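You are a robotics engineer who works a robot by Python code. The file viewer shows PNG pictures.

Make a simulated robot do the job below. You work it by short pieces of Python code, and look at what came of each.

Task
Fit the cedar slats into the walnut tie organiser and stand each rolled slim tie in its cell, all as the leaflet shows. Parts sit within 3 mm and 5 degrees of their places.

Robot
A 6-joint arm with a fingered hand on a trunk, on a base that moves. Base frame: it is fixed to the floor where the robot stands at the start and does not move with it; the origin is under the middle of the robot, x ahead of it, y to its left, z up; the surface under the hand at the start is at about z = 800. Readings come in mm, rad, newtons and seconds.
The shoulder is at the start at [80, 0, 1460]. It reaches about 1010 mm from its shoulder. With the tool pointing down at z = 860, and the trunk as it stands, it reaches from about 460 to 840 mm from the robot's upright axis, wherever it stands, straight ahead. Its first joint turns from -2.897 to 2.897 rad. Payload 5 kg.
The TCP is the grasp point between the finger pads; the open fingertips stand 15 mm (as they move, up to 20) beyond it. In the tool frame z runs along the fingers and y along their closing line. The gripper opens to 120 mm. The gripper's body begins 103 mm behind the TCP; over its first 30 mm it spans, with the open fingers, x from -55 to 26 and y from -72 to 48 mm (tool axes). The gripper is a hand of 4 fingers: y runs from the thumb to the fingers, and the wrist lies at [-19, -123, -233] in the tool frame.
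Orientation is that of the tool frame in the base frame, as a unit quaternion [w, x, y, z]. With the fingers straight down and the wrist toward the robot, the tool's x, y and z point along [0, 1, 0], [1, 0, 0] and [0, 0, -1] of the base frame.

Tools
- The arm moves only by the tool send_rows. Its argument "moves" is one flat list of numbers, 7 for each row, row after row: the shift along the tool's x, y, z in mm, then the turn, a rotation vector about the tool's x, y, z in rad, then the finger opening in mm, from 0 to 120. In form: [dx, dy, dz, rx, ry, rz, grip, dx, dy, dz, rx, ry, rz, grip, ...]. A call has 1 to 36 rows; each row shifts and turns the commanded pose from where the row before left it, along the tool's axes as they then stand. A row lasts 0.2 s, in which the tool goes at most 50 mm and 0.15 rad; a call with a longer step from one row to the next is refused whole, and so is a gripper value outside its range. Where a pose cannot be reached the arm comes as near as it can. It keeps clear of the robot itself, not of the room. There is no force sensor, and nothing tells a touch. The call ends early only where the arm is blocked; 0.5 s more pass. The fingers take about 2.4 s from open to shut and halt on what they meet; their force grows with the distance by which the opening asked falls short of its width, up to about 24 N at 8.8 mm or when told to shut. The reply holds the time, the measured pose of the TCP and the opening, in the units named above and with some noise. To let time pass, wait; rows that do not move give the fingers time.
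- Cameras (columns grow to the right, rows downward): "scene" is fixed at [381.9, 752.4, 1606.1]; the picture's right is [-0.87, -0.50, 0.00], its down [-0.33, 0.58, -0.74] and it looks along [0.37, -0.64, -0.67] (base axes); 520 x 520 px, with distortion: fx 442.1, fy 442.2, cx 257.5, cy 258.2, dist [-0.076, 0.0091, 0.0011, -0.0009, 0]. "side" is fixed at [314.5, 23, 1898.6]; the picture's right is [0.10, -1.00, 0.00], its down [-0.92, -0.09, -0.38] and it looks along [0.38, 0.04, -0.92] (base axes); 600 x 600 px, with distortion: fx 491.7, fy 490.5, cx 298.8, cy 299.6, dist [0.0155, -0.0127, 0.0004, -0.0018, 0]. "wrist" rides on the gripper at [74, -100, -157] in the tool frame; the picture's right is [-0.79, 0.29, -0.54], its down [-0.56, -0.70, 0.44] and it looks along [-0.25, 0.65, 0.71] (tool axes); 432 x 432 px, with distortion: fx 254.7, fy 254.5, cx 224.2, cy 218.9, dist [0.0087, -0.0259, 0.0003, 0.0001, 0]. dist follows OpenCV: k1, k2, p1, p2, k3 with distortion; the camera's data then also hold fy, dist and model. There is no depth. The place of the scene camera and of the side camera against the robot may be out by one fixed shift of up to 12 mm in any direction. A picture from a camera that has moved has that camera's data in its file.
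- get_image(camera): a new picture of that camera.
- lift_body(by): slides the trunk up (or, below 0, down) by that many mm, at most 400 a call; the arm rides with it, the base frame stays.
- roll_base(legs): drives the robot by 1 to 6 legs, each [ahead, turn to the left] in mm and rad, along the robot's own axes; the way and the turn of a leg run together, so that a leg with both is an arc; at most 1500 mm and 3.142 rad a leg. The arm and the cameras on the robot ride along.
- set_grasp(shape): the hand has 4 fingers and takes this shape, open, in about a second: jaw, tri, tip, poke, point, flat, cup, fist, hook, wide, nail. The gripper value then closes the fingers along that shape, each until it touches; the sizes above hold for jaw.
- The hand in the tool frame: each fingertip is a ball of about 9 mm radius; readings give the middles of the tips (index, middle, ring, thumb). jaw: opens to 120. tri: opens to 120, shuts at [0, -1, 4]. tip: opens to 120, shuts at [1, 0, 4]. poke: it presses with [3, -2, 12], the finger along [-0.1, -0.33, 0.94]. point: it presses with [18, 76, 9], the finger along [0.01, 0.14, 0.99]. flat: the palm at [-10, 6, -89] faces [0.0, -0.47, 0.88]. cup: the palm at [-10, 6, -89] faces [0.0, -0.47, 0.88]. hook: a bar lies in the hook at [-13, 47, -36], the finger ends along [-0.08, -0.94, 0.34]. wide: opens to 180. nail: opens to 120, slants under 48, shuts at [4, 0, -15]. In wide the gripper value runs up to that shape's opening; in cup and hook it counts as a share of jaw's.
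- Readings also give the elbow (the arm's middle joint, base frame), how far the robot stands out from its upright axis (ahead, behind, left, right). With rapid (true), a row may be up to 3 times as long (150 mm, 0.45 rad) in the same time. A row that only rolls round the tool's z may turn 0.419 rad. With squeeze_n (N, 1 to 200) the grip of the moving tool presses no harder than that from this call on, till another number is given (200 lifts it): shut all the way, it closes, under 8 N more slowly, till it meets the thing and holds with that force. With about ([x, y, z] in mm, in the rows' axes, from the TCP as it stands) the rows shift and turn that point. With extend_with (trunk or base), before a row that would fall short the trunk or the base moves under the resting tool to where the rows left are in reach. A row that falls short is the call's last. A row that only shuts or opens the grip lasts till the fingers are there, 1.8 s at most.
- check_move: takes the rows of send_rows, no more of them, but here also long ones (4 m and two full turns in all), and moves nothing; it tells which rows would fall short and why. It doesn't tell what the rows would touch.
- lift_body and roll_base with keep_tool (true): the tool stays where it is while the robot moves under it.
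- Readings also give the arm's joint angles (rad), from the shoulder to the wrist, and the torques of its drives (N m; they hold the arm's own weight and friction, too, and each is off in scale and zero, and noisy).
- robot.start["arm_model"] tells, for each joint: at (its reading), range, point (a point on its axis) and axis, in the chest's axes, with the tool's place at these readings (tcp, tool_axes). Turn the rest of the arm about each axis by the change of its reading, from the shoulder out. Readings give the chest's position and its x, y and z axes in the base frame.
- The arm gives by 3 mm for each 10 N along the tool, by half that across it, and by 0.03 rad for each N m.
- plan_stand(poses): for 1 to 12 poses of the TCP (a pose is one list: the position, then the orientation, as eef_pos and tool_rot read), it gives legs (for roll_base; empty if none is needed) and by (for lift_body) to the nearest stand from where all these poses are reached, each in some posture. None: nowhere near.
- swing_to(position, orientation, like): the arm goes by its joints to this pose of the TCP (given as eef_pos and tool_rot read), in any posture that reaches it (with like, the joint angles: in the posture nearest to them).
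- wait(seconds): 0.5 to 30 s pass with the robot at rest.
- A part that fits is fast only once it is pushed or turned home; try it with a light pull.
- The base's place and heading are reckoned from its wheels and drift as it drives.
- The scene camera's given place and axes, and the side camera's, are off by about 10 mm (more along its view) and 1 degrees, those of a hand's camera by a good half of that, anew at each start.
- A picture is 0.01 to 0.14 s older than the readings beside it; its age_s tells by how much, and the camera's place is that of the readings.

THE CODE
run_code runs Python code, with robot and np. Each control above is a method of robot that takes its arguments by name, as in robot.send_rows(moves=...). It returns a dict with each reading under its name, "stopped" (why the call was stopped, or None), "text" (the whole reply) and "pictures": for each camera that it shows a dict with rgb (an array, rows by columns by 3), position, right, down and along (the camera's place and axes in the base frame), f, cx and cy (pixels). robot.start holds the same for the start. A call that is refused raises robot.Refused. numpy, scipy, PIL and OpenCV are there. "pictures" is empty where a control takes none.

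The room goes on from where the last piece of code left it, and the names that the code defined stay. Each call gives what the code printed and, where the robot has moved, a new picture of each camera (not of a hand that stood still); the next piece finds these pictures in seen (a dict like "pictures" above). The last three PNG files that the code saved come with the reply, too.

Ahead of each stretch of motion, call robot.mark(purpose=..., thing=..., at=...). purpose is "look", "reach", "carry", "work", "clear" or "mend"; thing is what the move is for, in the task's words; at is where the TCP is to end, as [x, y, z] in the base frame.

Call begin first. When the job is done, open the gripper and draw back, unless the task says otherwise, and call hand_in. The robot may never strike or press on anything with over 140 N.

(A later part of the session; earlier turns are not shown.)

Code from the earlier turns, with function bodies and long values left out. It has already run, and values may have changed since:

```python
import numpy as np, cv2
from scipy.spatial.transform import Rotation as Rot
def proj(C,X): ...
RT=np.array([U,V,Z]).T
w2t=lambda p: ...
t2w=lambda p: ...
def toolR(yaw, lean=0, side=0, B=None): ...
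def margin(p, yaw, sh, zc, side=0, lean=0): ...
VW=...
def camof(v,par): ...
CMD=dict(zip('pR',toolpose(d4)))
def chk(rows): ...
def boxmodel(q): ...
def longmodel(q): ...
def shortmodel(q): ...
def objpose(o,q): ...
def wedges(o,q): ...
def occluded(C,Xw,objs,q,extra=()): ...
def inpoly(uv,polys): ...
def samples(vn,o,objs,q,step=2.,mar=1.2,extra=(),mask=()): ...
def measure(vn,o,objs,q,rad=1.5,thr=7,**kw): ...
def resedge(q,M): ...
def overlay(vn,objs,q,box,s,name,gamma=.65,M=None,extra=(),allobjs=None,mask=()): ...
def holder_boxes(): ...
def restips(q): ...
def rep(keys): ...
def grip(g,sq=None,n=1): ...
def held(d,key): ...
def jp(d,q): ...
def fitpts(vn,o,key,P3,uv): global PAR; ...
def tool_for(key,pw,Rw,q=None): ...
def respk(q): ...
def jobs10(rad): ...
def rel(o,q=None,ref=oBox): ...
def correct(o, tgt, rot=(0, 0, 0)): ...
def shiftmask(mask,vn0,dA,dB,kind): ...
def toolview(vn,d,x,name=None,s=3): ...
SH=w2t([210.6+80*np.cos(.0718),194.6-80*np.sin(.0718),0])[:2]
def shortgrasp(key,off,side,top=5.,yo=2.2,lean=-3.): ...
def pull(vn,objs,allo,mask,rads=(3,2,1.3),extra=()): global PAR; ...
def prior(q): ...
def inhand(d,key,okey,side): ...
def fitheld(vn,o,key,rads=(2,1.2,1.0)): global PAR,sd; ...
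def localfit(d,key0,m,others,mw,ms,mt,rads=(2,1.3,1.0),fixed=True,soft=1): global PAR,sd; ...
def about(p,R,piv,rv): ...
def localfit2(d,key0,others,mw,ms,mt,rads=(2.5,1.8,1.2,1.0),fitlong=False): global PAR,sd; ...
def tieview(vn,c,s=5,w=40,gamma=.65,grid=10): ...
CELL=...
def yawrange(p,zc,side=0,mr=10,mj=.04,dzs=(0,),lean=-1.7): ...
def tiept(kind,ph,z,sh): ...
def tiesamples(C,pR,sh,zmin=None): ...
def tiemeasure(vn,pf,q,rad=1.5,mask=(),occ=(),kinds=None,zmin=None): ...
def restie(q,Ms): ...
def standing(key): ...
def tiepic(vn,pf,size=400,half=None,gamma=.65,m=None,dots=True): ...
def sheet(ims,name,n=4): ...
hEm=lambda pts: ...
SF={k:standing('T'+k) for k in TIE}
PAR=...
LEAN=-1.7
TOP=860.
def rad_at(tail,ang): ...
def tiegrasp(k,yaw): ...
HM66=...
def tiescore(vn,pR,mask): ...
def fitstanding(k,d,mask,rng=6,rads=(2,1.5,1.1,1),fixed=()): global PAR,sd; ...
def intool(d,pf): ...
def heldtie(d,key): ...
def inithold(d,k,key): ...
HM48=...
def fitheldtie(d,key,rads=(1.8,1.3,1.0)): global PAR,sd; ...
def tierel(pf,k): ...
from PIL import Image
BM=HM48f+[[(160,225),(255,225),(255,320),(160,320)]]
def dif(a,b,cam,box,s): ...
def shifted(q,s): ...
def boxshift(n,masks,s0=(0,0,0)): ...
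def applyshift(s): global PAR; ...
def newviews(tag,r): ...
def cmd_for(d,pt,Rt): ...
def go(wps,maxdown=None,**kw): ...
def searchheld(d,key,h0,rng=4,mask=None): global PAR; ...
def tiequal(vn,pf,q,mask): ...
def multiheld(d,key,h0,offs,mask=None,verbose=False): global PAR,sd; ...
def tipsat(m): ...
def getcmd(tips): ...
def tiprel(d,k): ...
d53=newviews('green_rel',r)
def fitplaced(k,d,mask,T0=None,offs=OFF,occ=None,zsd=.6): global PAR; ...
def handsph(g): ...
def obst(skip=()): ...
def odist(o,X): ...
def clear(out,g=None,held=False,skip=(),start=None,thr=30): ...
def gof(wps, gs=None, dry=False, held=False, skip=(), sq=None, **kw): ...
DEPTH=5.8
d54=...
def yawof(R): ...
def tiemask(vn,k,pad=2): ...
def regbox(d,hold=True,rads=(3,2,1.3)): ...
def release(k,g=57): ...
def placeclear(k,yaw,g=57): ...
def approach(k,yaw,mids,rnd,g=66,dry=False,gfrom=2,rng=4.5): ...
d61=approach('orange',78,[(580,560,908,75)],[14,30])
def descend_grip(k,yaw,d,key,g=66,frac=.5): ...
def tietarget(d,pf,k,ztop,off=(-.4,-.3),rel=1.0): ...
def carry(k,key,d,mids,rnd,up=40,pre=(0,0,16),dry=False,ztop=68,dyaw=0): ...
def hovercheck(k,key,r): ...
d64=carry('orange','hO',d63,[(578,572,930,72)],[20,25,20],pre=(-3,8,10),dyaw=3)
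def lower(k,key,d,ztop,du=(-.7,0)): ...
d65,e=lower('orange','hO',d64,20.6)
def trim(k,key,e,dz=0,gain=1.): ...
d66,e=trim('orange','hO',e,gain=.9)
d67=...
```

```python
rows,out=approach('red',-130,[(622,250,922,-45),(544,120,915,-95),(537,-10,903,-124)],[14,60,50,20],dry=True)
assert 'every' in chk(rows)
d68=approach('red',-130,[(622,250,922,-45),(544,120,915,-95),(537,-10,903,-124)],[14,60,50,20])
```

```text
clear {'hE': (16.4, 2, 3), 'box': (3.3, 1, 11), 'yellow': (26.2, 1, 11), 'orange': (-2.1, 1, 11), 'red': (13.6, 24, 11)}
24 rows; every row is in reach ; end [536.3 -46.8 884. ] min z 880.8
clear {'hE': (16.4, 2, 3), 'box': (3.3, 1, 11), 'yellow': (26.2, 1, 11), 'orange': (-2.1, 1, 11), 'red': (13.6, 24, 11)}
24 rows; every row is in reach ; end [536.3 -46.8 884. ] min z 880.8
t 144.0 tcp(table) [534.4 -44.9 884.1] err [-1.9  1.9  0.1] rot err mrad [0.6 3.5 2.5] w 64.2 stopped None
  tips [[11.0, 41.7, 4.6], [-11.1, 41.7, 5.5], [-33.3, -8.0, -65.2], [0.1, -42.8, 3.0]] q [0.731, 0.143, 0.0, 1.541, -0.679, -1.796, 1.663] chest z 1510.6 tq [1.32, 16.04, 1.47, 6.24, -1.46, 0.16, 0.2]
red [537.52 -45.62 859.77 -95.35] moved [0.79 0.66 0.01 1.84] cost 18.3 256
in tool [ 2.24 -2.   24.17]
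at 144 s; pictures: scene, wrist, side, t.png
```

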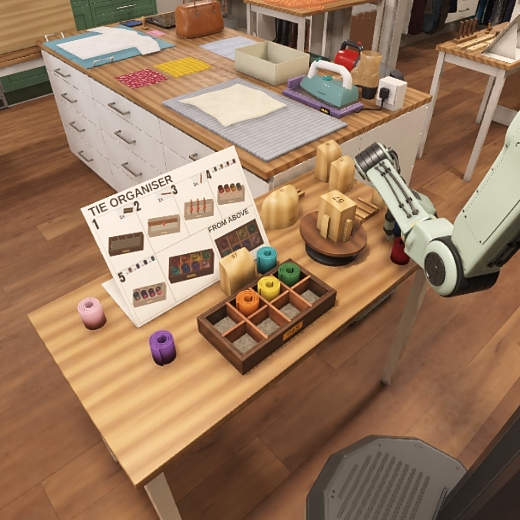

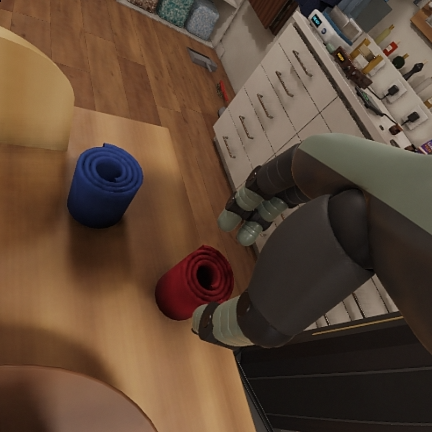

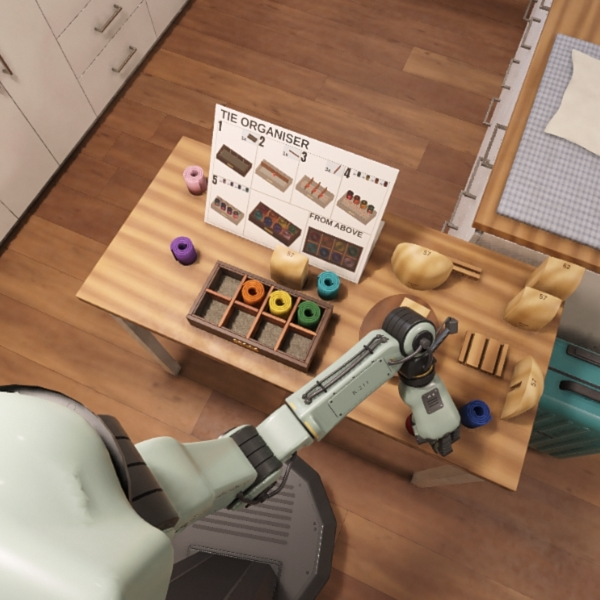

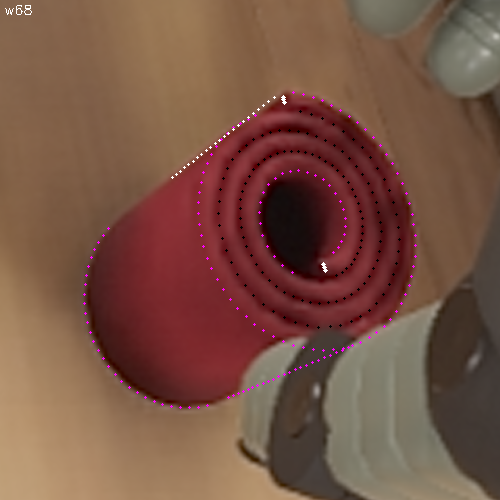

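```python
d70=descend_grip('red',-130,d68,'hR',frac=.6)
fitstanding('blue',d68,HM66,rng=3)
rows,out=carry('red','hR',d70,[(538,-10,925,-122),(546,116,940,-92),(618,245,946,-42)],[20,25,50,60,15],pre=(-3,-10,20),dyaw=-6,dry=True)
print([tuple(w2t(o[0]).round().astype(int).tolist())+(round(yawof(o[1])),) for o in out])
```

```text
step [  1.52  -0.3  -25.99]
clear {}
4 rows; every row is in reach ; end [537.8 -47.1 858. ] min z 858.0
t 145.1 tcp(table) [537.7 -46.3 858.3] err [-0.1  0.8  0.3] rot err mrad [-3.   4.6  4. ] w 64.2 stopped None
  tips [[11.0, 41.7, 4.6], [-11.1, 41.7, 5.5], [-33.3, -8.0, -65.2], [0.1, -42.8, 3.0]] q [0.726, 0.152, 0.0, 1.454, -0.672, -1.733, 1.721] chest z 1510.6 tq [1.77, 16.67, 1.14, 5.52, -1.39, 0.21, 0.02]
red [537.48 -45.69 859.78 -95.3 ] moved [-0.04 -0.06  0.    0.05] cost 15.2 212
in tool [-1.16  0.44 -1.14]
t 146.4 tcp(table) [537.7 -46.4 858.7] err [-0.2  0.7  0.7] rot err mrad [-4.9  4.9  4.1] w 46.0 stopped None
  tips [[12.2, 29.7, 4.6], [-10.8, 30.7, 5.5], [-32.6, -8.8, -66.5], [0.2, -36.9, 4.1]] q [0.728, 0.15, 0.0, 1.457, -0.672, -1.733, 1.721] chest z 1510.6 tq [1.17, 16.52, 1.6, 5.06, -1.36, -0.02, 0.08]
hR qual 216.0 [ -1.09  -2.73  -0.84   2.17  -0.5  -55.57]
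blue [ 600.72 -144.55  859.34  -83.42] moved [ 0.24  1.02 -0.63  2.  ] cost 15.5 302
hover [651.46 470.1  923.14] 48.0
clear {'box': (12.8, 29, 29), 'green': (19.7, 15, 20), 'yellow': (18.9, 21, 27), 'orange': (15.1, 27, 28)}
29 rows; every row is in reach ; end [651.5 470.1 923.1] min z 864.7
[(538, -47, 865, -130), (538, -47, 885, -130), (538, -35, 906, -128), (538, -7, 923, -121), (540, 26, 929, -113), (542, 58, 933, -106), (545, 85, 936, -98), (550, 109, 939, -91), (558, 133, 940, -84), (569, 156, 942, -76), (580, 176, 943, -69), (590, 195, 944, -61), (599, 213, 944, -54), (607, 232, 945, -46), (614, 251, 945, -39), (620, 270, 945, -31), (624, 290, 945, -24), (627, 310, 945, -17), (630, 329, 945, -9), (633, 348, 945, -2), (635, 367, 944, 6), (638, 386, 944, 13), (641, 405, 944, 21), (643, 424, 944, 28), (646, 444, 943, 36), (648, 458, 940, 42), (650, 466, 932, 45), (651, 469, 925, 47), (651, 470, 923, 48)]
at 146 s; pictures: scene, wrist, side, t.png
```

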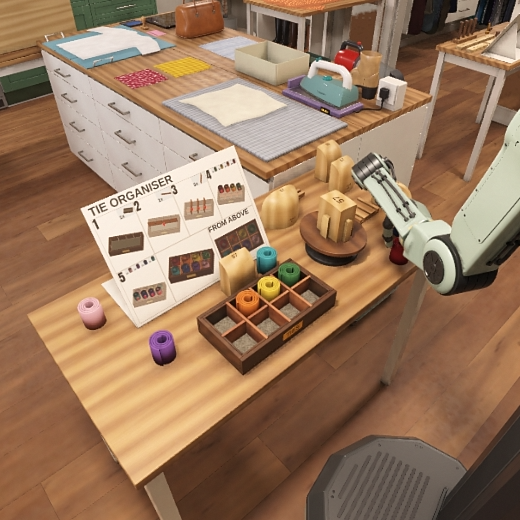

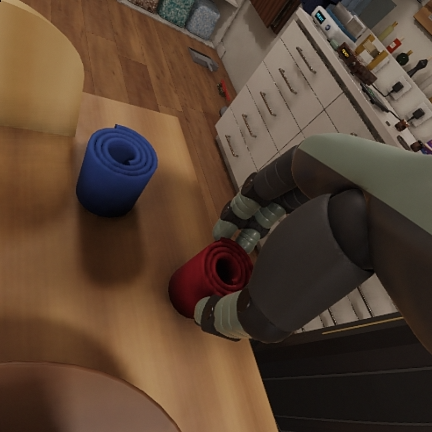

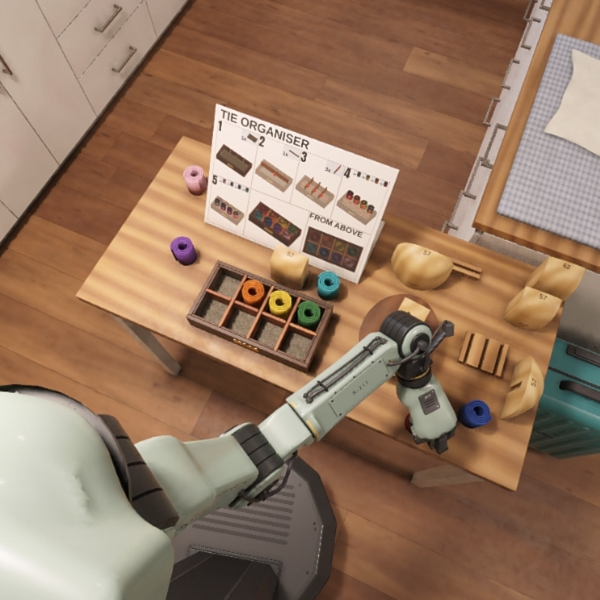

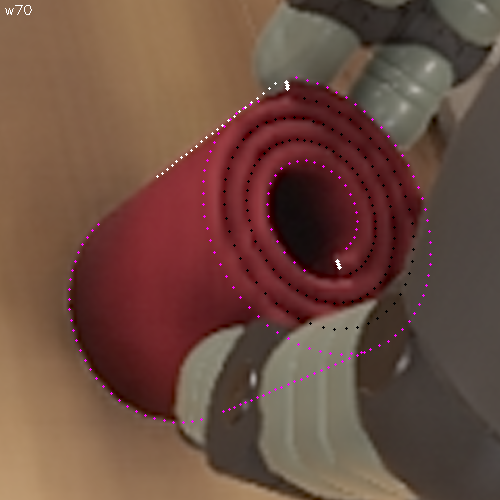

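```python
d71=carry('red','hR',d70,[(538,-10,925,-122),(546,116,940,-92),(618,245,946,-42)],[20,25,50,60,15],pre=(-3,-10,20),dyaw=-6)
```

```text
hover [651.46 470.1  923.14] 48.0
clear {'box': (12.8, 29, 29), 'green': (19.7, 15, 20), 'yellow': (18.9, 21, 27), 'orange': (15.1, 27, 28)}
29 rows; every row is in reach ; end [651.5 470.1 923.1] min z 864.7
t 152.5 tcp(table) [651.7 471.9 922.3] err [ 0.2  1.8 -0.8] rot err mrad [-0.4  3.5  0.7] w 43.9 stopped None
  tips [[11.0, 29.3, 5.5], [-11.3, 31.4, 4.1], [-32.3, -5.0, -78.5], [1.0, -34.7, 4.1]] q [0.01, -0.005, 0.0, 1.829, 0.391, -1.264, -0.607] chest z 1510.6 tq [1.4, 14.49, 1.41, 6.42, 0.84, 1.4, 0.13]
w71 [ 3.08 -2.99  1.47 -0.92 -1.04 -1.01] 105.15720647717423 694
hR qual 226.7 [ -0.97  -2.15  -0.95   1.74  -0.43 -60.49]
red top rel cell/rim [-0.6  -0.99 66.93] bottom [-0.37 -0.44  9.93] tilt deg [-0.24 -0.56] tail 77.2
tips rel cell [[11.8, 30.5, 61.9], [29.7, 17.0, 63.1], [-23.9, -23.5, 60.6]]
at 153 s; pictures: scene, wrist, side, t.png
```

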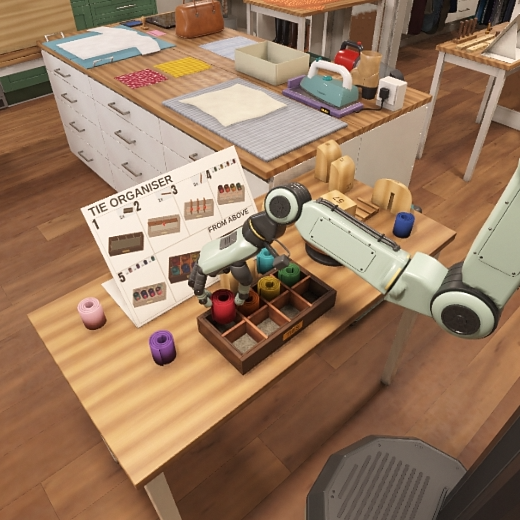

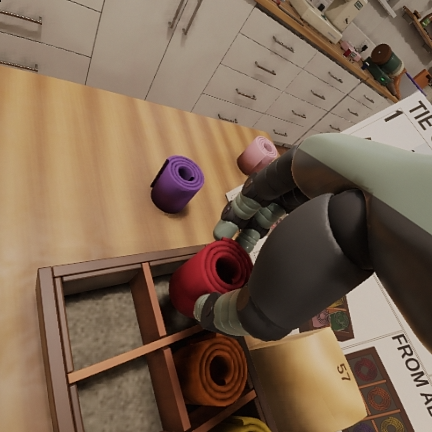

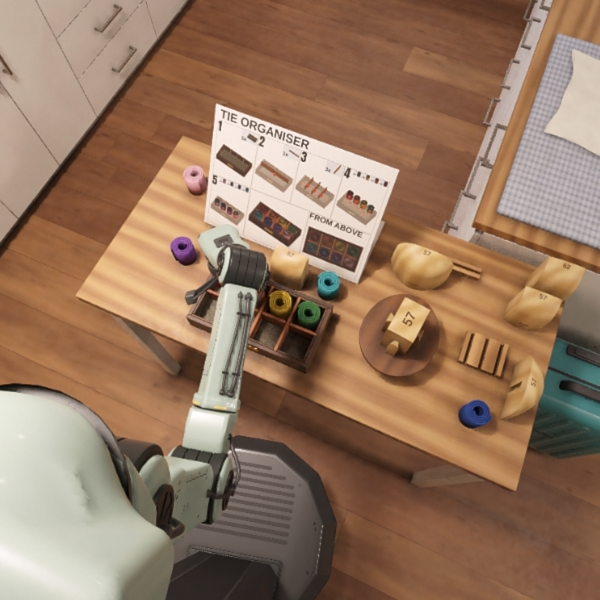

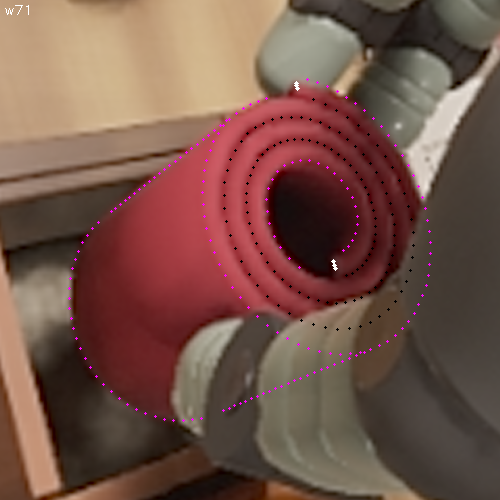

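```python
fitplaced('orange',d71,BM,T0=np.r_[PAR['Torange'][:2],872.1,PAR['Torange'][3]],offs=[(0,0),(1,0)],zsd=.5)
d72,e=lower('red','hR',d71,18.7,du=(0,0))
if np.hypot(*e)>=1.2: d73,e=trim('red','hR',e,gain=.95)
print(e)
```

```text
orange qual 241.7 2nd [242, 241]
orange top rel cell/rim [-0.41 -0.72 15.3 ] bottom [ -0.29  -0.72 -41.7 ] tilt deg [-0.12  0.  ] tail 79.5
step [ -0.74  -0.06 -48.25] rot [-9.83  1.58 84.22]
clear {'orange': (10.1, 6, 11)}
6 rows; every row is in reach ; end [650.7 470.  874.9] min z 874.9
t 154.1 tcp(table) [648.8 469.7 874.4] err [-1.9 -0.4 -0.5] rot err mrad [ 0.1 -1.7  0.4] w 44.7 stopped None
  tips [[11.0, 29.3, 5.5], [-11.3, 31.4, 4.1], [-32.3, -5.0, -78.5], [1.0, -34.7, 4.1]] q [0.026, 0.0, 0.0, 1.682, 0.456, -1.173, -0.768] chest z 1510.6 tq [1.34, 15.28, 1.56, 6.11, 0.87, 1.37, 0.14]
w72 [ 2.53 -3.76  1.37  0.03 -0.36 -0.5 ] 69.3464734911806 508
hR qual 193.9 [ -1.09  -2.22  -1.22   2.15  -0.29 -60.34]
red top rel cell/rim [-1.91 -1.28 19.16] bottom [ -1.74  -1.46 -37.84] tilt deg [-0.17  0.19] tail 82.2
tips rel cell [[7.8, 31.3, 13.6], [26.8, 19.3, 15.1], [-23.2, -25.6, 12.6]]
expected miss [-0.87 -0.43]
[-0.87 -0.43]
at 154 s; pictures: scene, wrist, side
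```

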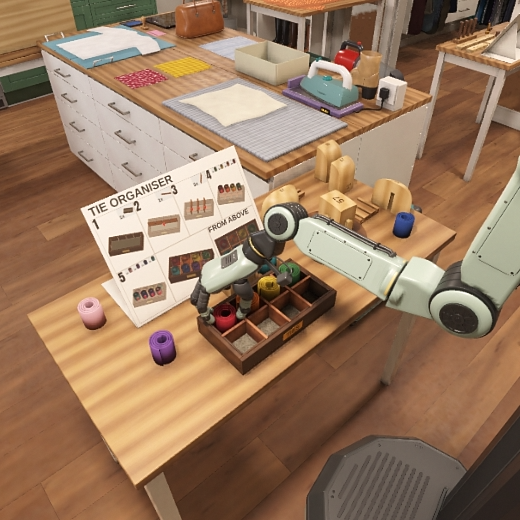

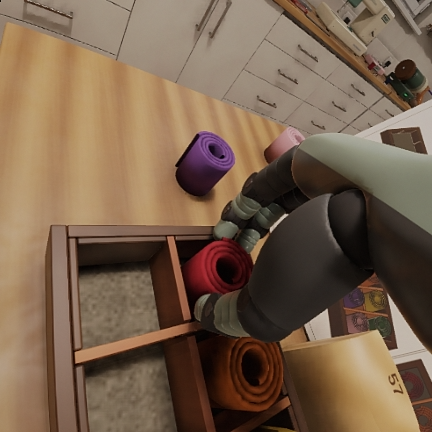

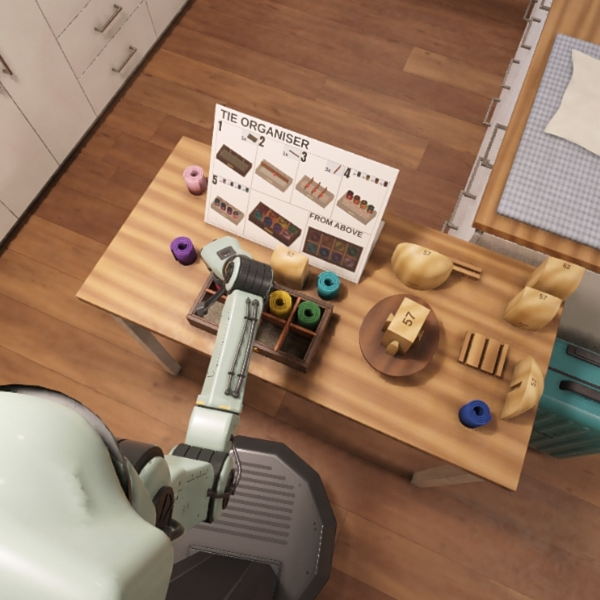

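```python
d73=release('red'); Image.fromarray(tiepic(d73['vn'],SF['red'],500,half=60)).save('/tmp/t.png')
for dd in (d64,d71,d72):
    fitstanding('purple',dd,HM48,rng=3)
for dd in (d64,d65,d67):
    fitstanding('pink',dd,HM48,rng=3)
sheet([tiepic(d73['vn'],SF['red'],450,half=60),tiepic('w67',SF['pink'],450),tiepic('w72',SF['purple'],450)],'/tmp/t.png',3)
```

```text
t 155.6 tcp(table) [649.1 469.6 874.8] err [-1.6 -0.5 -0.1] rot err mrad [ 2.1 -2.  -1.3] w 57.2 stopped None
  tips [[12.3, 38.1, 4.9], [-11.3, 36.9, 5.4], [-33.6, -8.1, -65.5], [-0.4, -38.7, 4.4]] q [0.026, 0.0, 0.0, 1.682, 0.456, -1.173, -0.766] chest z 1510.6 tq [1.78, 14.3, 1.42, 6.12, 0.89, 1.3, 0.17]
w73 [ 1.76 -4.9   2.26 -0.1  -0.43 -0.49] 64.15589135697127 503
tips rel cell [[12.3, 38.9, 15.0], [30.3, 23.6, 14.4], [-24.3, -29.7, 12.6]]
red qual 192.9 2nd [193, 182, 182, 182, 111, 94, 81, 69, 46]
red top rel cell/rim [-1.64 -1.14 16.09] bottom [ -1.52  -1.15 -40.91] tilt deg [-0.12  0.  ] tail 78.3
purple [692.03 606.34 860.1  137.89] moved [-0.02 -0.25  0.66  0.2 ] cost 21.1 303
purple [692.04 606.72 860.26 137.37] moved [ 0.01  0.38  0.16 -0.52] cost 19.8 304
purple [691.86 606.57 860.39 137.47] moved [-0.17 -0.15  0.13  0.1 ] cost 18.7 305
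pink [ 886.21  680.04  861.19 -126.82] moved [-0.42  0.04  1.36  0.16] cost 11.9 191
pink [ 884.83  678.83  861.55 -127.35] moved [-1.38 -1.21  0.36 -0.54] cost 12.6 190
pink [ 885.95  679.9   860.91 -126.71] moved [ 1.12  1.07 -0.64  0.64] cost 9.5 190
at 156 s; pictures: scene, wrist, side, t.png
```

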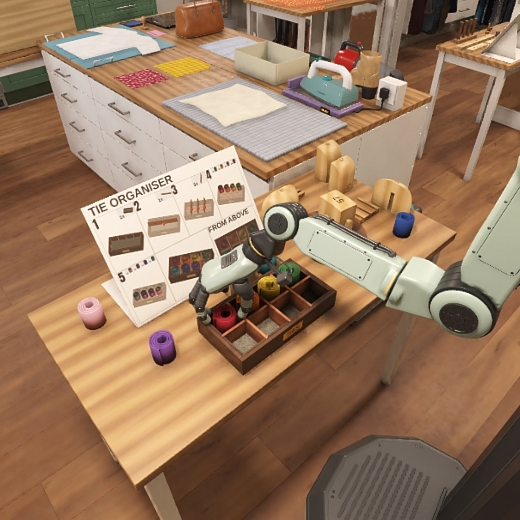

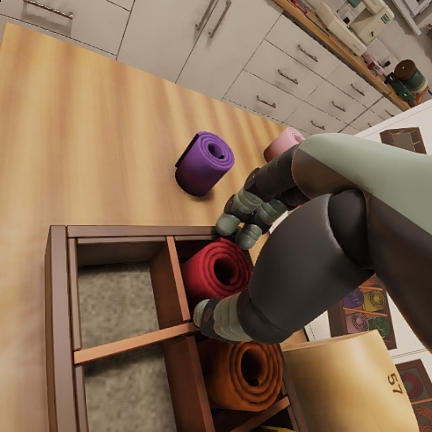

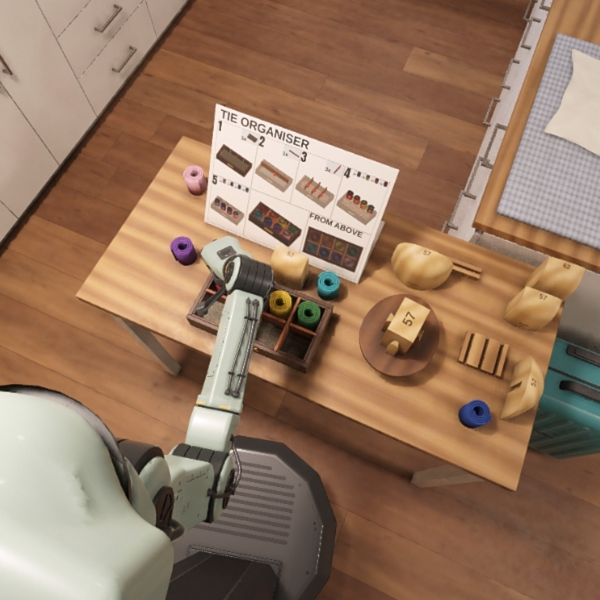

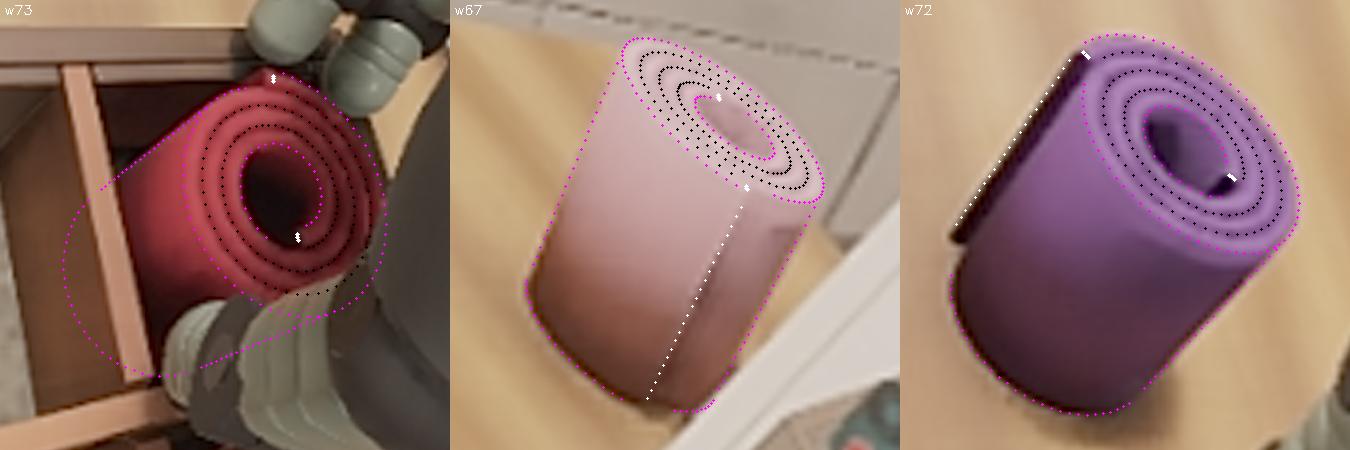

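```python
PAR['Tpink']=np.array([886.4,680.1,860.,np.radians(-126.8)])
def pickclear(k,yaw,g=66):
    gp,Rg=tiegrasp(k,yaw); S=handsph(g); X=(gp+S[:,:3]@Rg.T)@RT; o={}
    for n,ob in obst((k,)).items():
        dd=odist(ob,X)-S[:,3]
        if dd.min()<40: o[n]=(round(float(dd.min()),1),int(dd.argmin()))
    return o
for y in (20,30,40,45,50,55,62,70):
    gp,Rg=tiegrasp('pink',y); py=y+82.6+126.8-360
    print(y,round(py),[np.round(margin(w2t(gp),y,SH,z)[:2],2).tolist() for z in(1420,1380,1330)],np.round(margin(CELL['pink']+[0,0,17],py,SH,1510.6),2),np.round(margin(CELL['pink']+[0,0,75],py,SH,1510.6),2),pickclear('pink',y),placeclear('pink',py))
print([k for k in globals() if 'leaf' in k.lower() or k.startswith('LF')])
Image.fromarray(cv2.resize(d64['wrist']['rgb'][20:200,90:300],None,fx=4,fy=4,interpolation=cv2.INTER_CUBIC)).save('/tmp/a.png')
Image.fromarray(cv2.resize(d73['side']['rgb'][90:290,140:320],None,fx=4,fy=4,interpolation=cv2.INTER_CUBIC)).save('/tmp/b.png')
Image.fromarray(cv2.resize(d73['scene']['rgb'][190:370,50:230],None,fx=4,fy=4,interpolation=cv2.INTER_CUBIC)).save('/tmp/c.png')
```

```text
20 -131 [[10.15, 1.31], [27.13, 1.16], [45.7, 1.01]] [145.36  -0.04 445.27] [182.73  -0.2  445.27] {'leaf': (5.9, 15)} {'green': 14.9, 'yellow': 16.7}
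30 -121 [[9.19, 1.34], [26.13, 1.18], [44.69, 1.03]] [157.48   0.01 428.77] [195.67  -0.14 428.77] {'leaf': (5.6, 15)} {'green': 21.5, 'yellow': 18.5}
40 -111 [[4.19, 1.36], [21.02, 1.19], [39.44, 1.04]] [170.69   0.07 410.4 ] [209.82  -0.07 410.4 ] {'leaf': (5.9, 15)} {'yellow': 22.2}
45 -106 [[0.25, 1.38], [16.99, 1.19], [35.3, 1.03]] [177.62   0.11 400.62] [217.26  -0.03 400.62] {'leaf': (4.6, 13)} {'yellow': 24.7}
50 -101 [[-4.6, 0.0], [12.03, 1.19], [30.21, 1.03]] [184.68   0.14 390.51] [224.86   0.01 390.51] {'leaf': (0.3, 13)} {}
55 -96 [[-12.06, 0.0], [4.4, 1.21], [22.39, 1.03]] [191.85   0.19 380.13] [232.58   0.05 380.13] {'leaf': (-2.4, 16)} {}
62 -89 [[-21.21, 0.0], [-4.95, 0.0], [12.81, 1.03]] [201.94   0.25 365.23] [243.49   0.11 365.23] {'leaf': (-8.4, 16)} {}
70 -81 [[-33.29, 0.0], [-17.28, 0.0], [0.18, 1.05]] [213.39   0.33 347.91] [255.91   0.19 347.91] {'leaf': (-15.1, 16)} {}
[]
at 156 s; pictures: a.png, b.png, c.png
```

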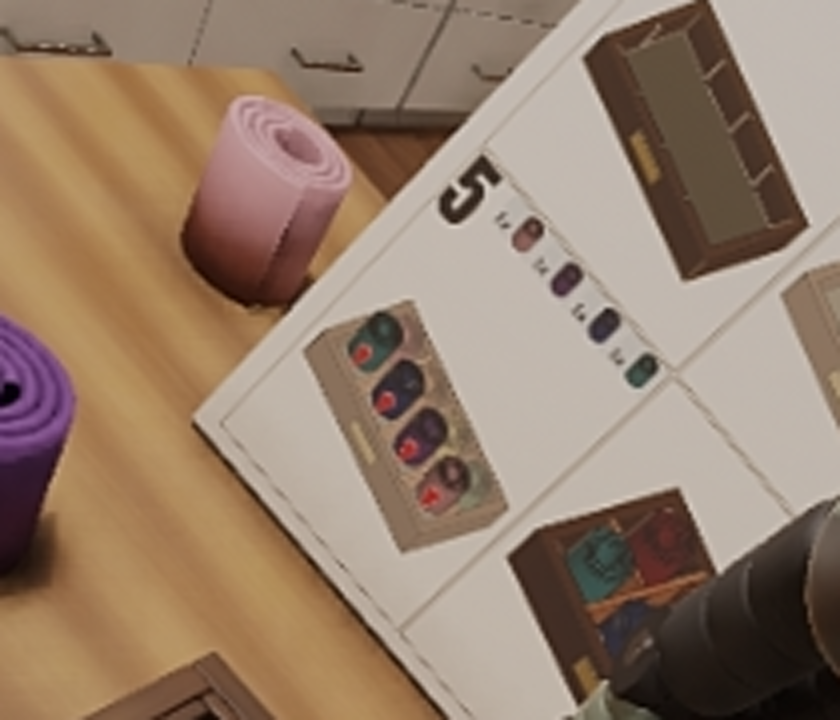

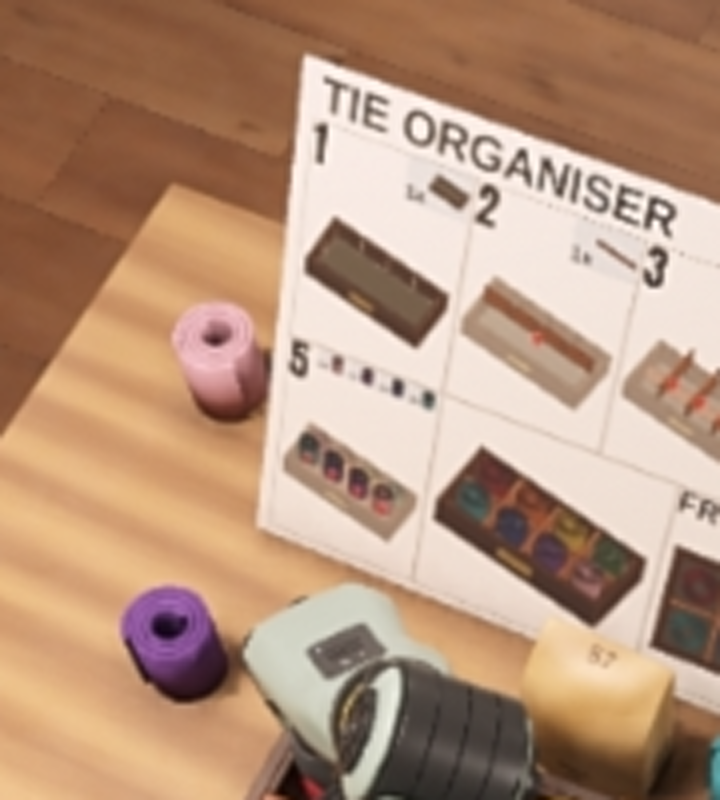

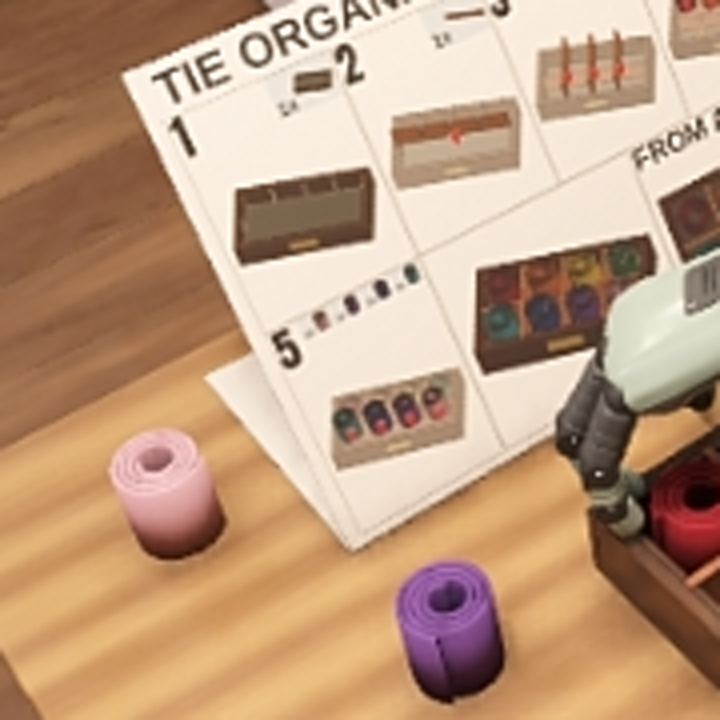

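```python
def ray(vn,uv):
    C=camof(VW[vn],PAR); x=cv2.undistortPoints(np.array([[uv]],float),C['K'],C['D'] if 'D' in C else C['dist'])[0,0]; d=C['R']@np.r_[x,1]; return C['p'],d/np.linalg.norm(d)
def tri(obs):
    A=np.zeros((3,3));b=np.zeros(3);rs=[ray(*o) for o in obs]
    for p,d in rs: M=np.eye(3)-np.outer(d,d); A+=M; b+=M@p
    X=np.linalg.solve(A,b); return w2t(X).round(1),[round(float(np.linalg.norm(np.cross(X-p,d))),1) for p,d in rs]
print(camof(VW['side73'],PAR).keys())
f=lambda x0,y0,x,y:(x0+(x+.5)/4-.5,y0+(y+.5)/4-.5)
print('top left',tri([('side73',f(140,90,304,53)),('scene73',f(50,190,122,73))]))
print('foot left',tri([('side73',f(140,90,257,527)),('scene73',f(50,190,352,549)),('w64',f(90,20,192,416))]))
# hand outline: tool-frame grids over side/scene pictures
def handortho(d,cam,plane,val,s=3):
    vn=cam+str(d['n']); C=camof(VW[vn],PAR); p,R=jp(d,PAR)
    im=VW[vn]['c']['f32']; c=proj(C,(p+R@[-15,-30,-120])[None])[0]; h=75; S=6
    g=(np.arange(2*h*S)+.5)/S-h; mx,my=np.meshgrid(c[0]+g,c[1]+g); o=np.ascontiguousarray((255*(np.clip(cv2.remap(im,mx.astype(np.float32),my.astype(np.float32),cv2.INTER_CUBIC),0,255)/255)**.7).astype(np.uint8))
    for L,col in plane:
        uv=(proj(C,p+np.array(L,float)@R.T)-c+h)*S
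        cv2.polylines(o,[uv.astype(np.int32)],False,col,1,cv2.LINE_AA)
        for q_ in uv: cv2.circle(o,tuple(q_.astype(int)),3,col,-1)
    return o
EL=[([(-55,45,-100),(-55,0,-125),(-55,-40,-155),(-50,-90,-200),(-50,-123,-233)],(255,0,0)),([(26,45,-100),(26,0,-125),(26,-40,-155),(15,-90,-200),(12,-123,-233)],(0,0,255)),([(0,-43,3),(0,-52,-20),(0,-50,-50),(0,-50,-85)],(0,255,0))]
Image.fromarray(np.hstack([handortho(d68,'side',EL,0),handortho(d54,'side',EL,0)])).save('/tmp/a.png')
Image.fromarray(np.hstack([handortho(d53,'scene',EL,0),handortho(d61,'scene',EL,0)])).save('/tmp/b.png')
Image.fromarray(np.hstack([handortho(d53,'side',EL,0),handortho(d54,'scene',EL,0)])).save('/tmp/c.png')
```

```text
dict_keys(['R', 'p', 'K', 'd'])
Traceback (most recent call last):
  File "code112", line 9, in <module>
    print('top left',tri([('side73',f(140,90,304,53)),('scene73',f(50,190,122,73))]))
                     ~~~^^^^^^^^^^^^^^^^^^^^^^^^^^^^^^^^^^^^^^^^^^^^^^^^^^^^^^^^^^^^
  File "code112", line 4, in tri
    A=np.zeros((3,3));b=np.zeros(3);rs=[ray(*o) for o in obs]
                                        ~~~^^^^
  File "code112", line 2, in ray
    C=camof(VW[vn],PAR); x=cv2.undistortPoints(np.array([[uv]],float),C['K'],C['D'] if 'D' in C else C['dist'])[0,0]; d=C['R']@np.r_[x,1]; return C['p'],d/np.linalg.norm(d)
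                                                                                                     ~^^^^^^^^
KeyError: 'dist'
at 156 s; pictures: none, as the robot has not moved
```

```python
def ray(vn,uv):
    C=camof(VW[vn],PAR); x=cv2.undistortPoints(np.array([[uv]],float),C['K'],np.array(C['d'],float))[0,0]; d=C['R']@np.r_[x,1]; return C['p'],d/np.linalg.norm(d)
f=lambda x0,y0,x,y:(x0+(x+.5)/4-.5,y0+(y+.5)/4-.5)
print('top left',tri([('side73',f(140,90,304,53)),('scene73',f(50,190,122,73))]))
print('foot left',tri([('side73',f(140,90,257,527)),('scene73',f(50,190,352,549)),('w64',f(90,20,192,416))]))
def handortho(d,cam,plane,val,s=3):
    vn=cam+str(d['n']); C=camof(VW[vn],PAR); p,R=jp(d,PAR)
    im=VW[vn]['c']['f32']; c=proj(C,(p+R@[-15,-30,-120])[None])[0]; h=75; S=5
    g=(np.arange(2*h*S)+.5)/S-h; mx,my=np.meshgrid(c[0]+g,c[1]+g); o=np.ascontiguousarray((255*(np.clip(cv2.remap(im,mx.astype(np.float32),my.astype(np.float32),cv2.INTER_CUBIC),0,255)/255)**.7).astype(np.uint8))
    for L,col in plane:
        uv=(proj(C,p+np.array(L,float)@R.T)-c+h)*S
        cv2.polylines(o,[uv.astype(np.int32)],False,col,1,cv2.LINE_AA)
        for q_ in uv: cv2.circle(o,(int(q_[0]),int(q_[1])),3,col,-1)
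    return o
EL=[([(-55,45,-100),(-55,0,-125),(-55,-40,-155),(-50,-90,-200),(-50,-123,-233)],(255,0,0)),([(26,45,-100),(26,0,-125),(26,-40,-155),(15,-90,-200),(12,-123,-233)],(0,0,255)),([(0,-43,3),(0,-52,-20),(0,-50,-50),(0,-50,-85)],(0,255,0))]
Image.fromarray(np.hstack([handortho(d68,'side',EL,0),handortho(d54,'side',EL,0)])).save('/tmp/a.png')
Image.fromarray(np.hstack([handortho(d53,'scene',EL,0),handortho(d61,'scene',EL,0)])).save('/tmp/b.png')
Image.fromarray(np.hstack([handortho(d53,'side',EL,0),handortho(d54,'scene',EL,0)])).save('/tmp/c.png')
```

```text
top left (array([ 947.9,  612.4, 1066.9]), [0.5, 0.5])
foot left (array([796.9, 612.9, 808. ]), [0.3, 0.3, 0.1])
at 156 s; pictures: a.png, b.png, c.png
```

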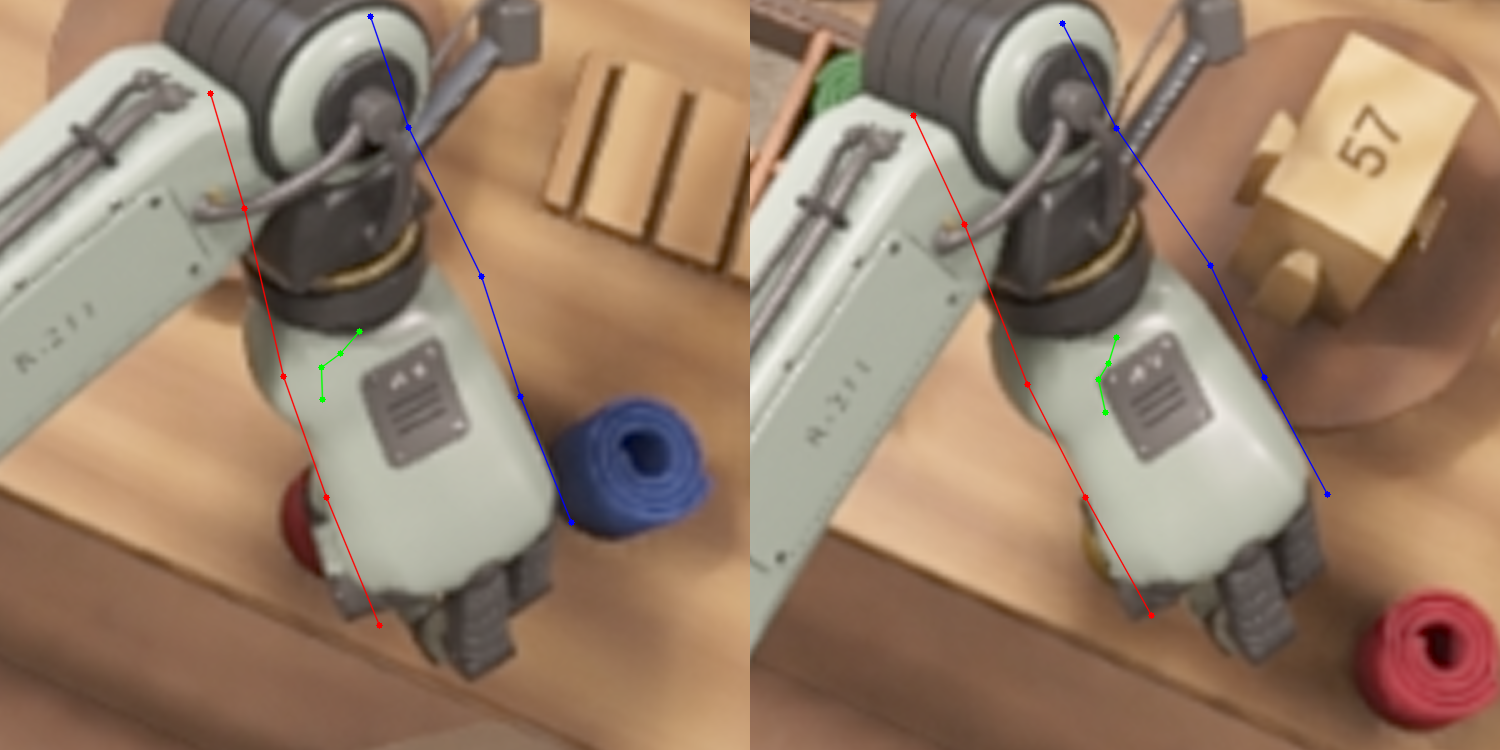

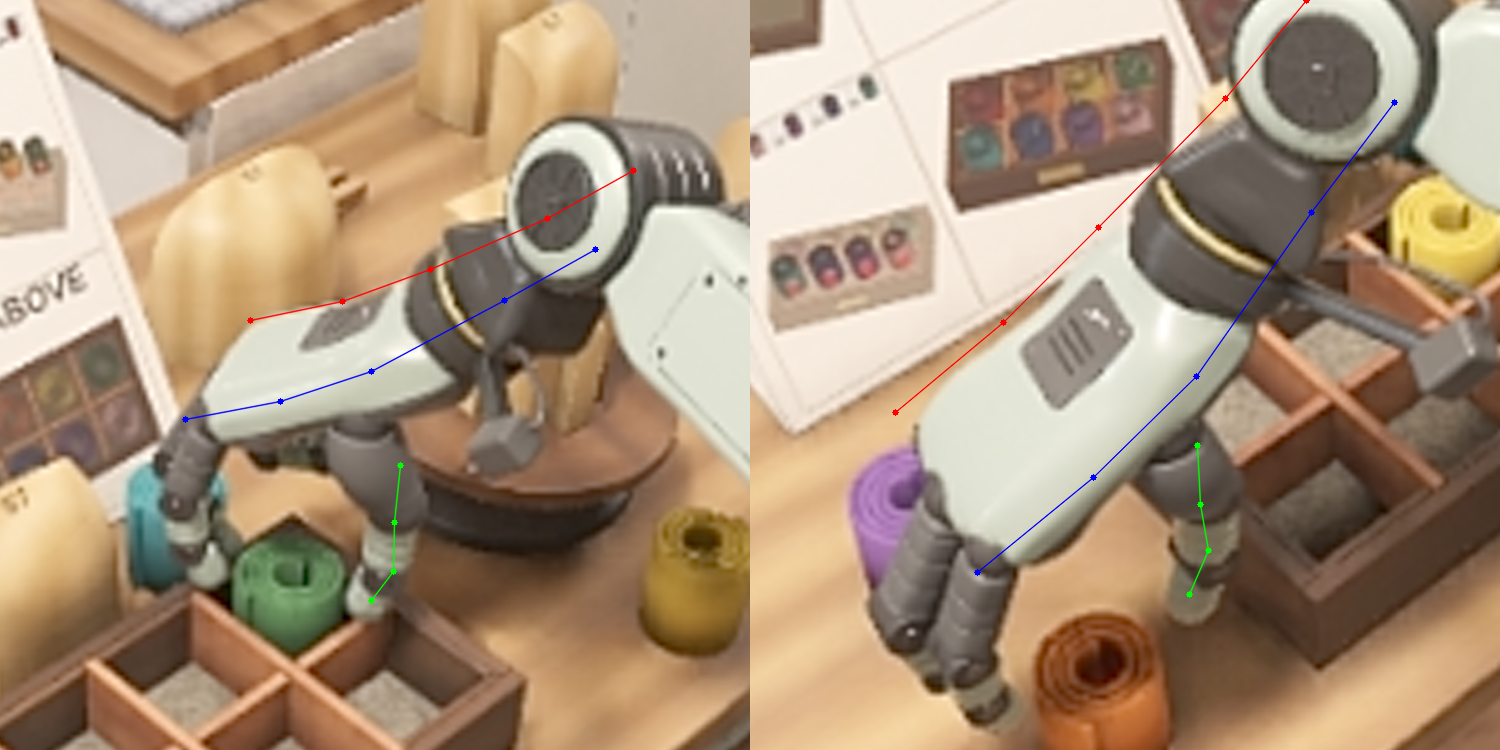

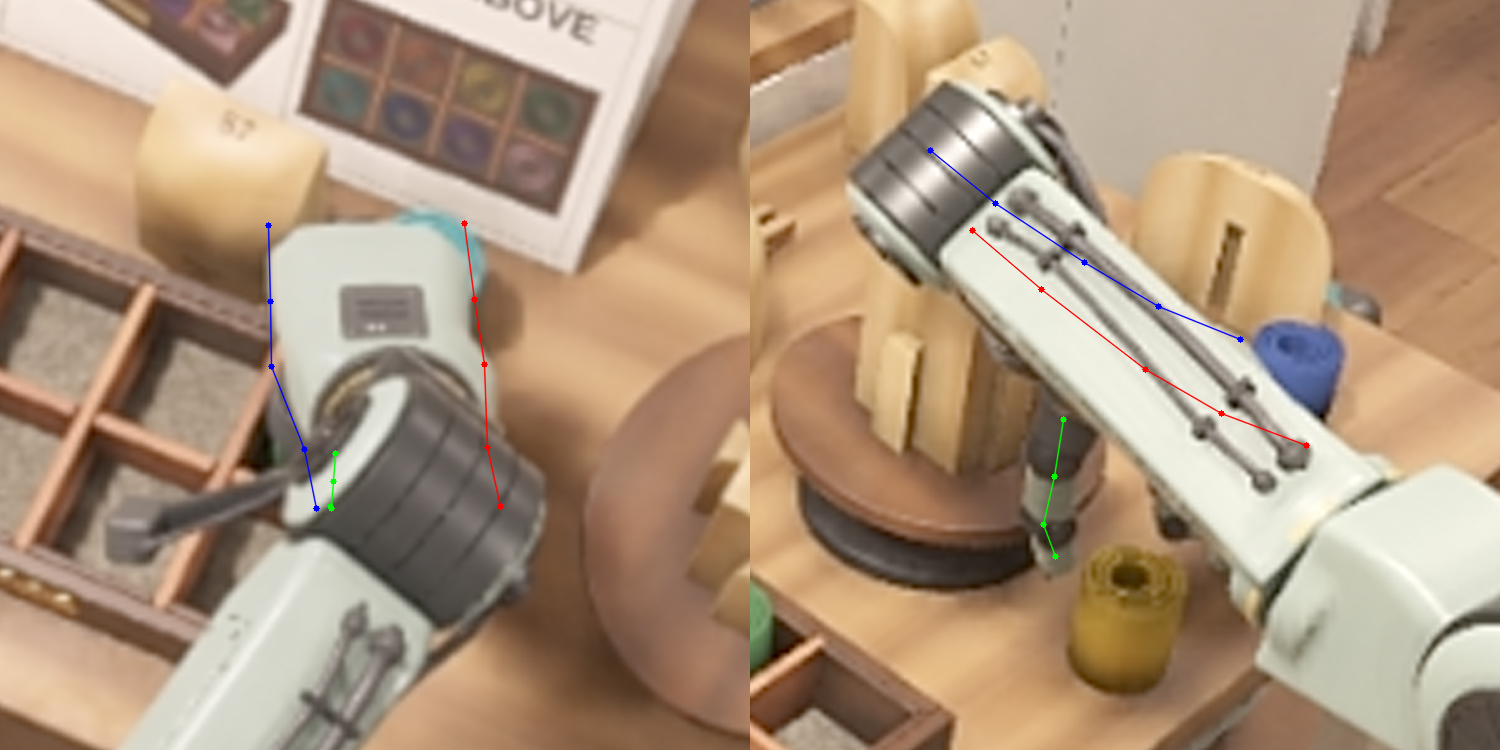

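```python
def handsph(g):
    f=g/2+9
    S=[(x,f,4.8,9.5) for x in(11,-11)]+[(x,f+12,-17,12.5) for x in(11,-11)]+[(x,f*.6+35,-45,14) for x in(11,-11)]+[(x,45,-80,16) for x in(11,-11)]
    S+=[(-33,-7,-70,10),(-34,15,-55,13),(-34,35,-70,14),(0,-f-1,3,11.5),(0,-f-9,-20,13),(0,-f*.5-26,-52,19),(0,-38,-85,24),(-25,-42,-122,31),(-38,-5,-120,18),(-38,25,-105,18),(8,-5,-120,18),(8,25,-105,18),(-19,-70,-170,37),(-19,-95,-200,39),(-19,-123,-233,55),(74,-100,-157,22),(30,-100,-190,20)]
    return np.array(S,float)
_od=odist
def odist(o,X):
    if o[0]!='l': return _od(o,X)
    A=np.array([797,806.]);B=np.array([948,1067.]); P=X[:,[0,2]]; s=np.clip((P-A)@(B-A)/((B-A)@(B-A)),0,1)
    return np.hypot(np.linalg.norm(P-A-s[:,None]*(B-A),axis=1),np.maximum(np.maximum(192-X[:,1],X[:,1]-613.5),0))
def tiegrasp(k,yaw,side=None):
    side=SIDE.get(k,0) if side is None else side
    T=PAR['T'+k]; tl=np.degrees(T[3]); rf=(rad_at(tl,yaw+19)+rad_at(tl,yaw-19))/2; rt=rad_at(tl,yaw+180)
    y0=-.5+((rt+9)-np.sqrt((rf+9)**2-121))/2; R=toolR(yaw,LEAN,side)
    return t2w([T[0],T[1],TOP-DEPTH-abs(side)*.12])-R@np.array([0,y0,3.8]),R
SIDE={}
print(w2t(toolR(45,0,8)@[0,0,-100]))
for y in (30,40,45,50,55,60):
  for s in (0,-4,-8):
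    SIDE['pink']=s; gp,Rg=tiegrasp('pink',y); py=y+82.6+126.8-360
    print(y,s,round(py),[round(margin(w2t(gp),y,SH,z,s,LEAN)[0]) for z in(1400,1350,1300)],'bend',[round(margin(CELL['pink']+[0,0,h],py,SH,z,s,LEAN)[1],2) for z in(1510,1555) for h in(17,68)],pickclear('pink',y))
```

```text
[ 9.84 -9.84 99.03]
30 0 -121 [22, 43, 60] bend [np.float64(-0.01), np.float64(-0.13), np.float64(0.11), np.float64(-0.02)] {'leaf': (8.9, 15)}
30 -4 -121 [22, 43, 60] bend [np.float64(-0.03), np.float64(-0.16), np.float64(0.09), np.float64(-0.05)] {'leaf': (16.8, 15)}
30 -8 -121 [21, 42, 59] bend [np.float64(-0.06), np.float64(-0.19), np.float64(0.07), np.float64(-0.07)] {'leaf': (24.8, 15)}
40 0 -111 [17, 37, 54] bend [np.float64(0.06), np.float64(-0.07), np.float64(0.17), np.float64(0.04)] {'leaf': (0.5, 15)}
40 -4 -111 [20, 40, 57] bend [np.float64(0.03), np.float64(-0.1), np.float64(0.14), np.float64(0.01)] {'leaf': (8.8, 15)}
40 -8 -111 [23, 43, 60] bend [np.float64(-0.0), np.float64(-0.13), np.float64(0.11), np.float64(-0.02)] {'leaf': (17.1, 15)}
45 0 -106 [13, 33, 50] bend [np.float64(0.09), np.float64(-0.03), np.float64(0.21), np.float64(0.08)] {'leaf': (-3.5, 15)}
45 -4 -106 [18, 38, 55] bend [np.float64(0.06), np.float64(-0.06), np.float64(0.17), np.float64(0.04)] {'leaf': (4.9, 15)}
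45 -8 -106 [21, 42, 59] bend [np.float64(0.03), np.float64(-0.1), np.float64(0.14), np.float64(0.01)] {'leaf': (13.2, 15)}
50 0 -101 [8, 28, 45] bend [np.float64(0.13), np.float64(0.01), np.float64(0.24), np.float64(0.12)] {'leaf': (-7.4, 15)}
50 -4 -101 [14, 34, 51] bend [np.float64(0.1), np.float64(-0.03), np.float64(0.21), np.float64(0.08)] {'leaf': (1.1, 15)}
50 -8 -101 [19, 39, 56] bend [np.float64(0.06), np.float64(-0.06), np.float64(0.17), np.float64(0.05)] {'leaf': (9.5, 15)}
55 0 -96 [0, 20, 36] bend [np.float64(0.18), np.float64(0.06), np.float64(0.28), np.float64(0.16)] {'leaf': (-10.4, 15)}
55 -4 -96 [8, 27, 44] bend [np.float64(0.13), np.float64(0.01), np.float64(0.24), np.float64(0.12)] {'leaf': (-2.1, 15)}
55 -8 -96 [14, 34, 51] bend [np.float64(0.1), np.float64(-0.02), np.float64(0.21), np.float64(0.08)] {'leaf': (6.2, 15)}
60 0 -91 [-6, 13, 29] bend [np.float64(0.22), np.float64(0.1), np.float64(0.33), np.float64(0.21)] {'leaf': (-12.9, 15)}
60 -4 -91 [2, 22, 38] bend [np.float64(0.18), np.float64(0.06), np.float64(0.28), np.float64(0.16)] {'leaf': (-5.1, 15)}
60 -8 -91 [10, 30, 47] bend [np.float64(0.14), np.float64(0.02), np.float64(0.24), np.float64(0.12)] {'leaf': (2.8, 15)}
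at 156 s; pictures: none, as the robot has not moved
```

```python
SIDE['pink']=-7; YP=38
gp,Rg=tiegrasp('pink',YP); print(w2t(gp),pickclear('pink',YP),[round(margin(w2t(gp),YP,SH,z,-7,LEAN)[0]) for z in(1400,1380,1360)])
print('check bend model',margin(w2t(d54['p']),-123,SH,1510.6,0,LEAN),2.007-1.922)
for k,y in (('purple',100),('blue',-121),('teal',40)):
    g_,_=tiegrasp(k,y); print(k,[np.round(margin(w2t(g_),y,SH,z,0,LEAN),2).tolist() for z in(1510,1557)])
DZ=130
W=[(CMD['p']+[0,0,32],CMD['R'],66,25),(gp+t2w([-70,-25,DZ+30]),Rg,66),(gp+[0,0,DZ+32],Rg,66)]
rows,out=gof(W,gs=[(0,57),(2,66)],dry=True,rnd=[14,40],ease=(1.5,3))
print([tuple(w2t(o[0]).round().astype(int).tolist()) for o in out])
print([round(margin(w2t(o[0]),yawof(o[1]),SH,1510.6,-7,LEAN)[0]) for o in out])
```

```text
[884.81 679.45 857.08] {'leaf': (16.6, 15)} [22, 31, 39]
check bend model (np.float64(189.41181160040753), np.float64(0.17734184659540975), np.float64(388.9960208940846)) 0.08500000000000019
purple [[46.35, 0.76, 558.76], [17.03, 0.91, 558.76]]
blue [[73.22, 0.61, 524.66], [42.78, 0.73, 524.66]]
teal [[122.88, 0.88, 459.15], [90.14, 1.0, 459.15]]
clear {'box': (5.8, 1, 11), 'orange': (8.2, 1, 11), 'red': (-2.7, 1, 11)}
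12 rows; every row is in reach ; end [ 884.8  679.4 1019.1] min z 882.5
[(651, 470, 883), (653, 472, 905), (672, 494, 921), (697, 522, 938), (722, 550, 955), (747, 579, 972), (772, 607, 989), (798, 635, 1005), (828, 657, 1016), (859, 670, 1018), (878, 677, 1019), (885, 679, 1019)]
[208, 222, 218, 205, 189, 171, 150, 126, 97, 68, 49, 43]
at 156 s; pictures: scene, wrist, side
```

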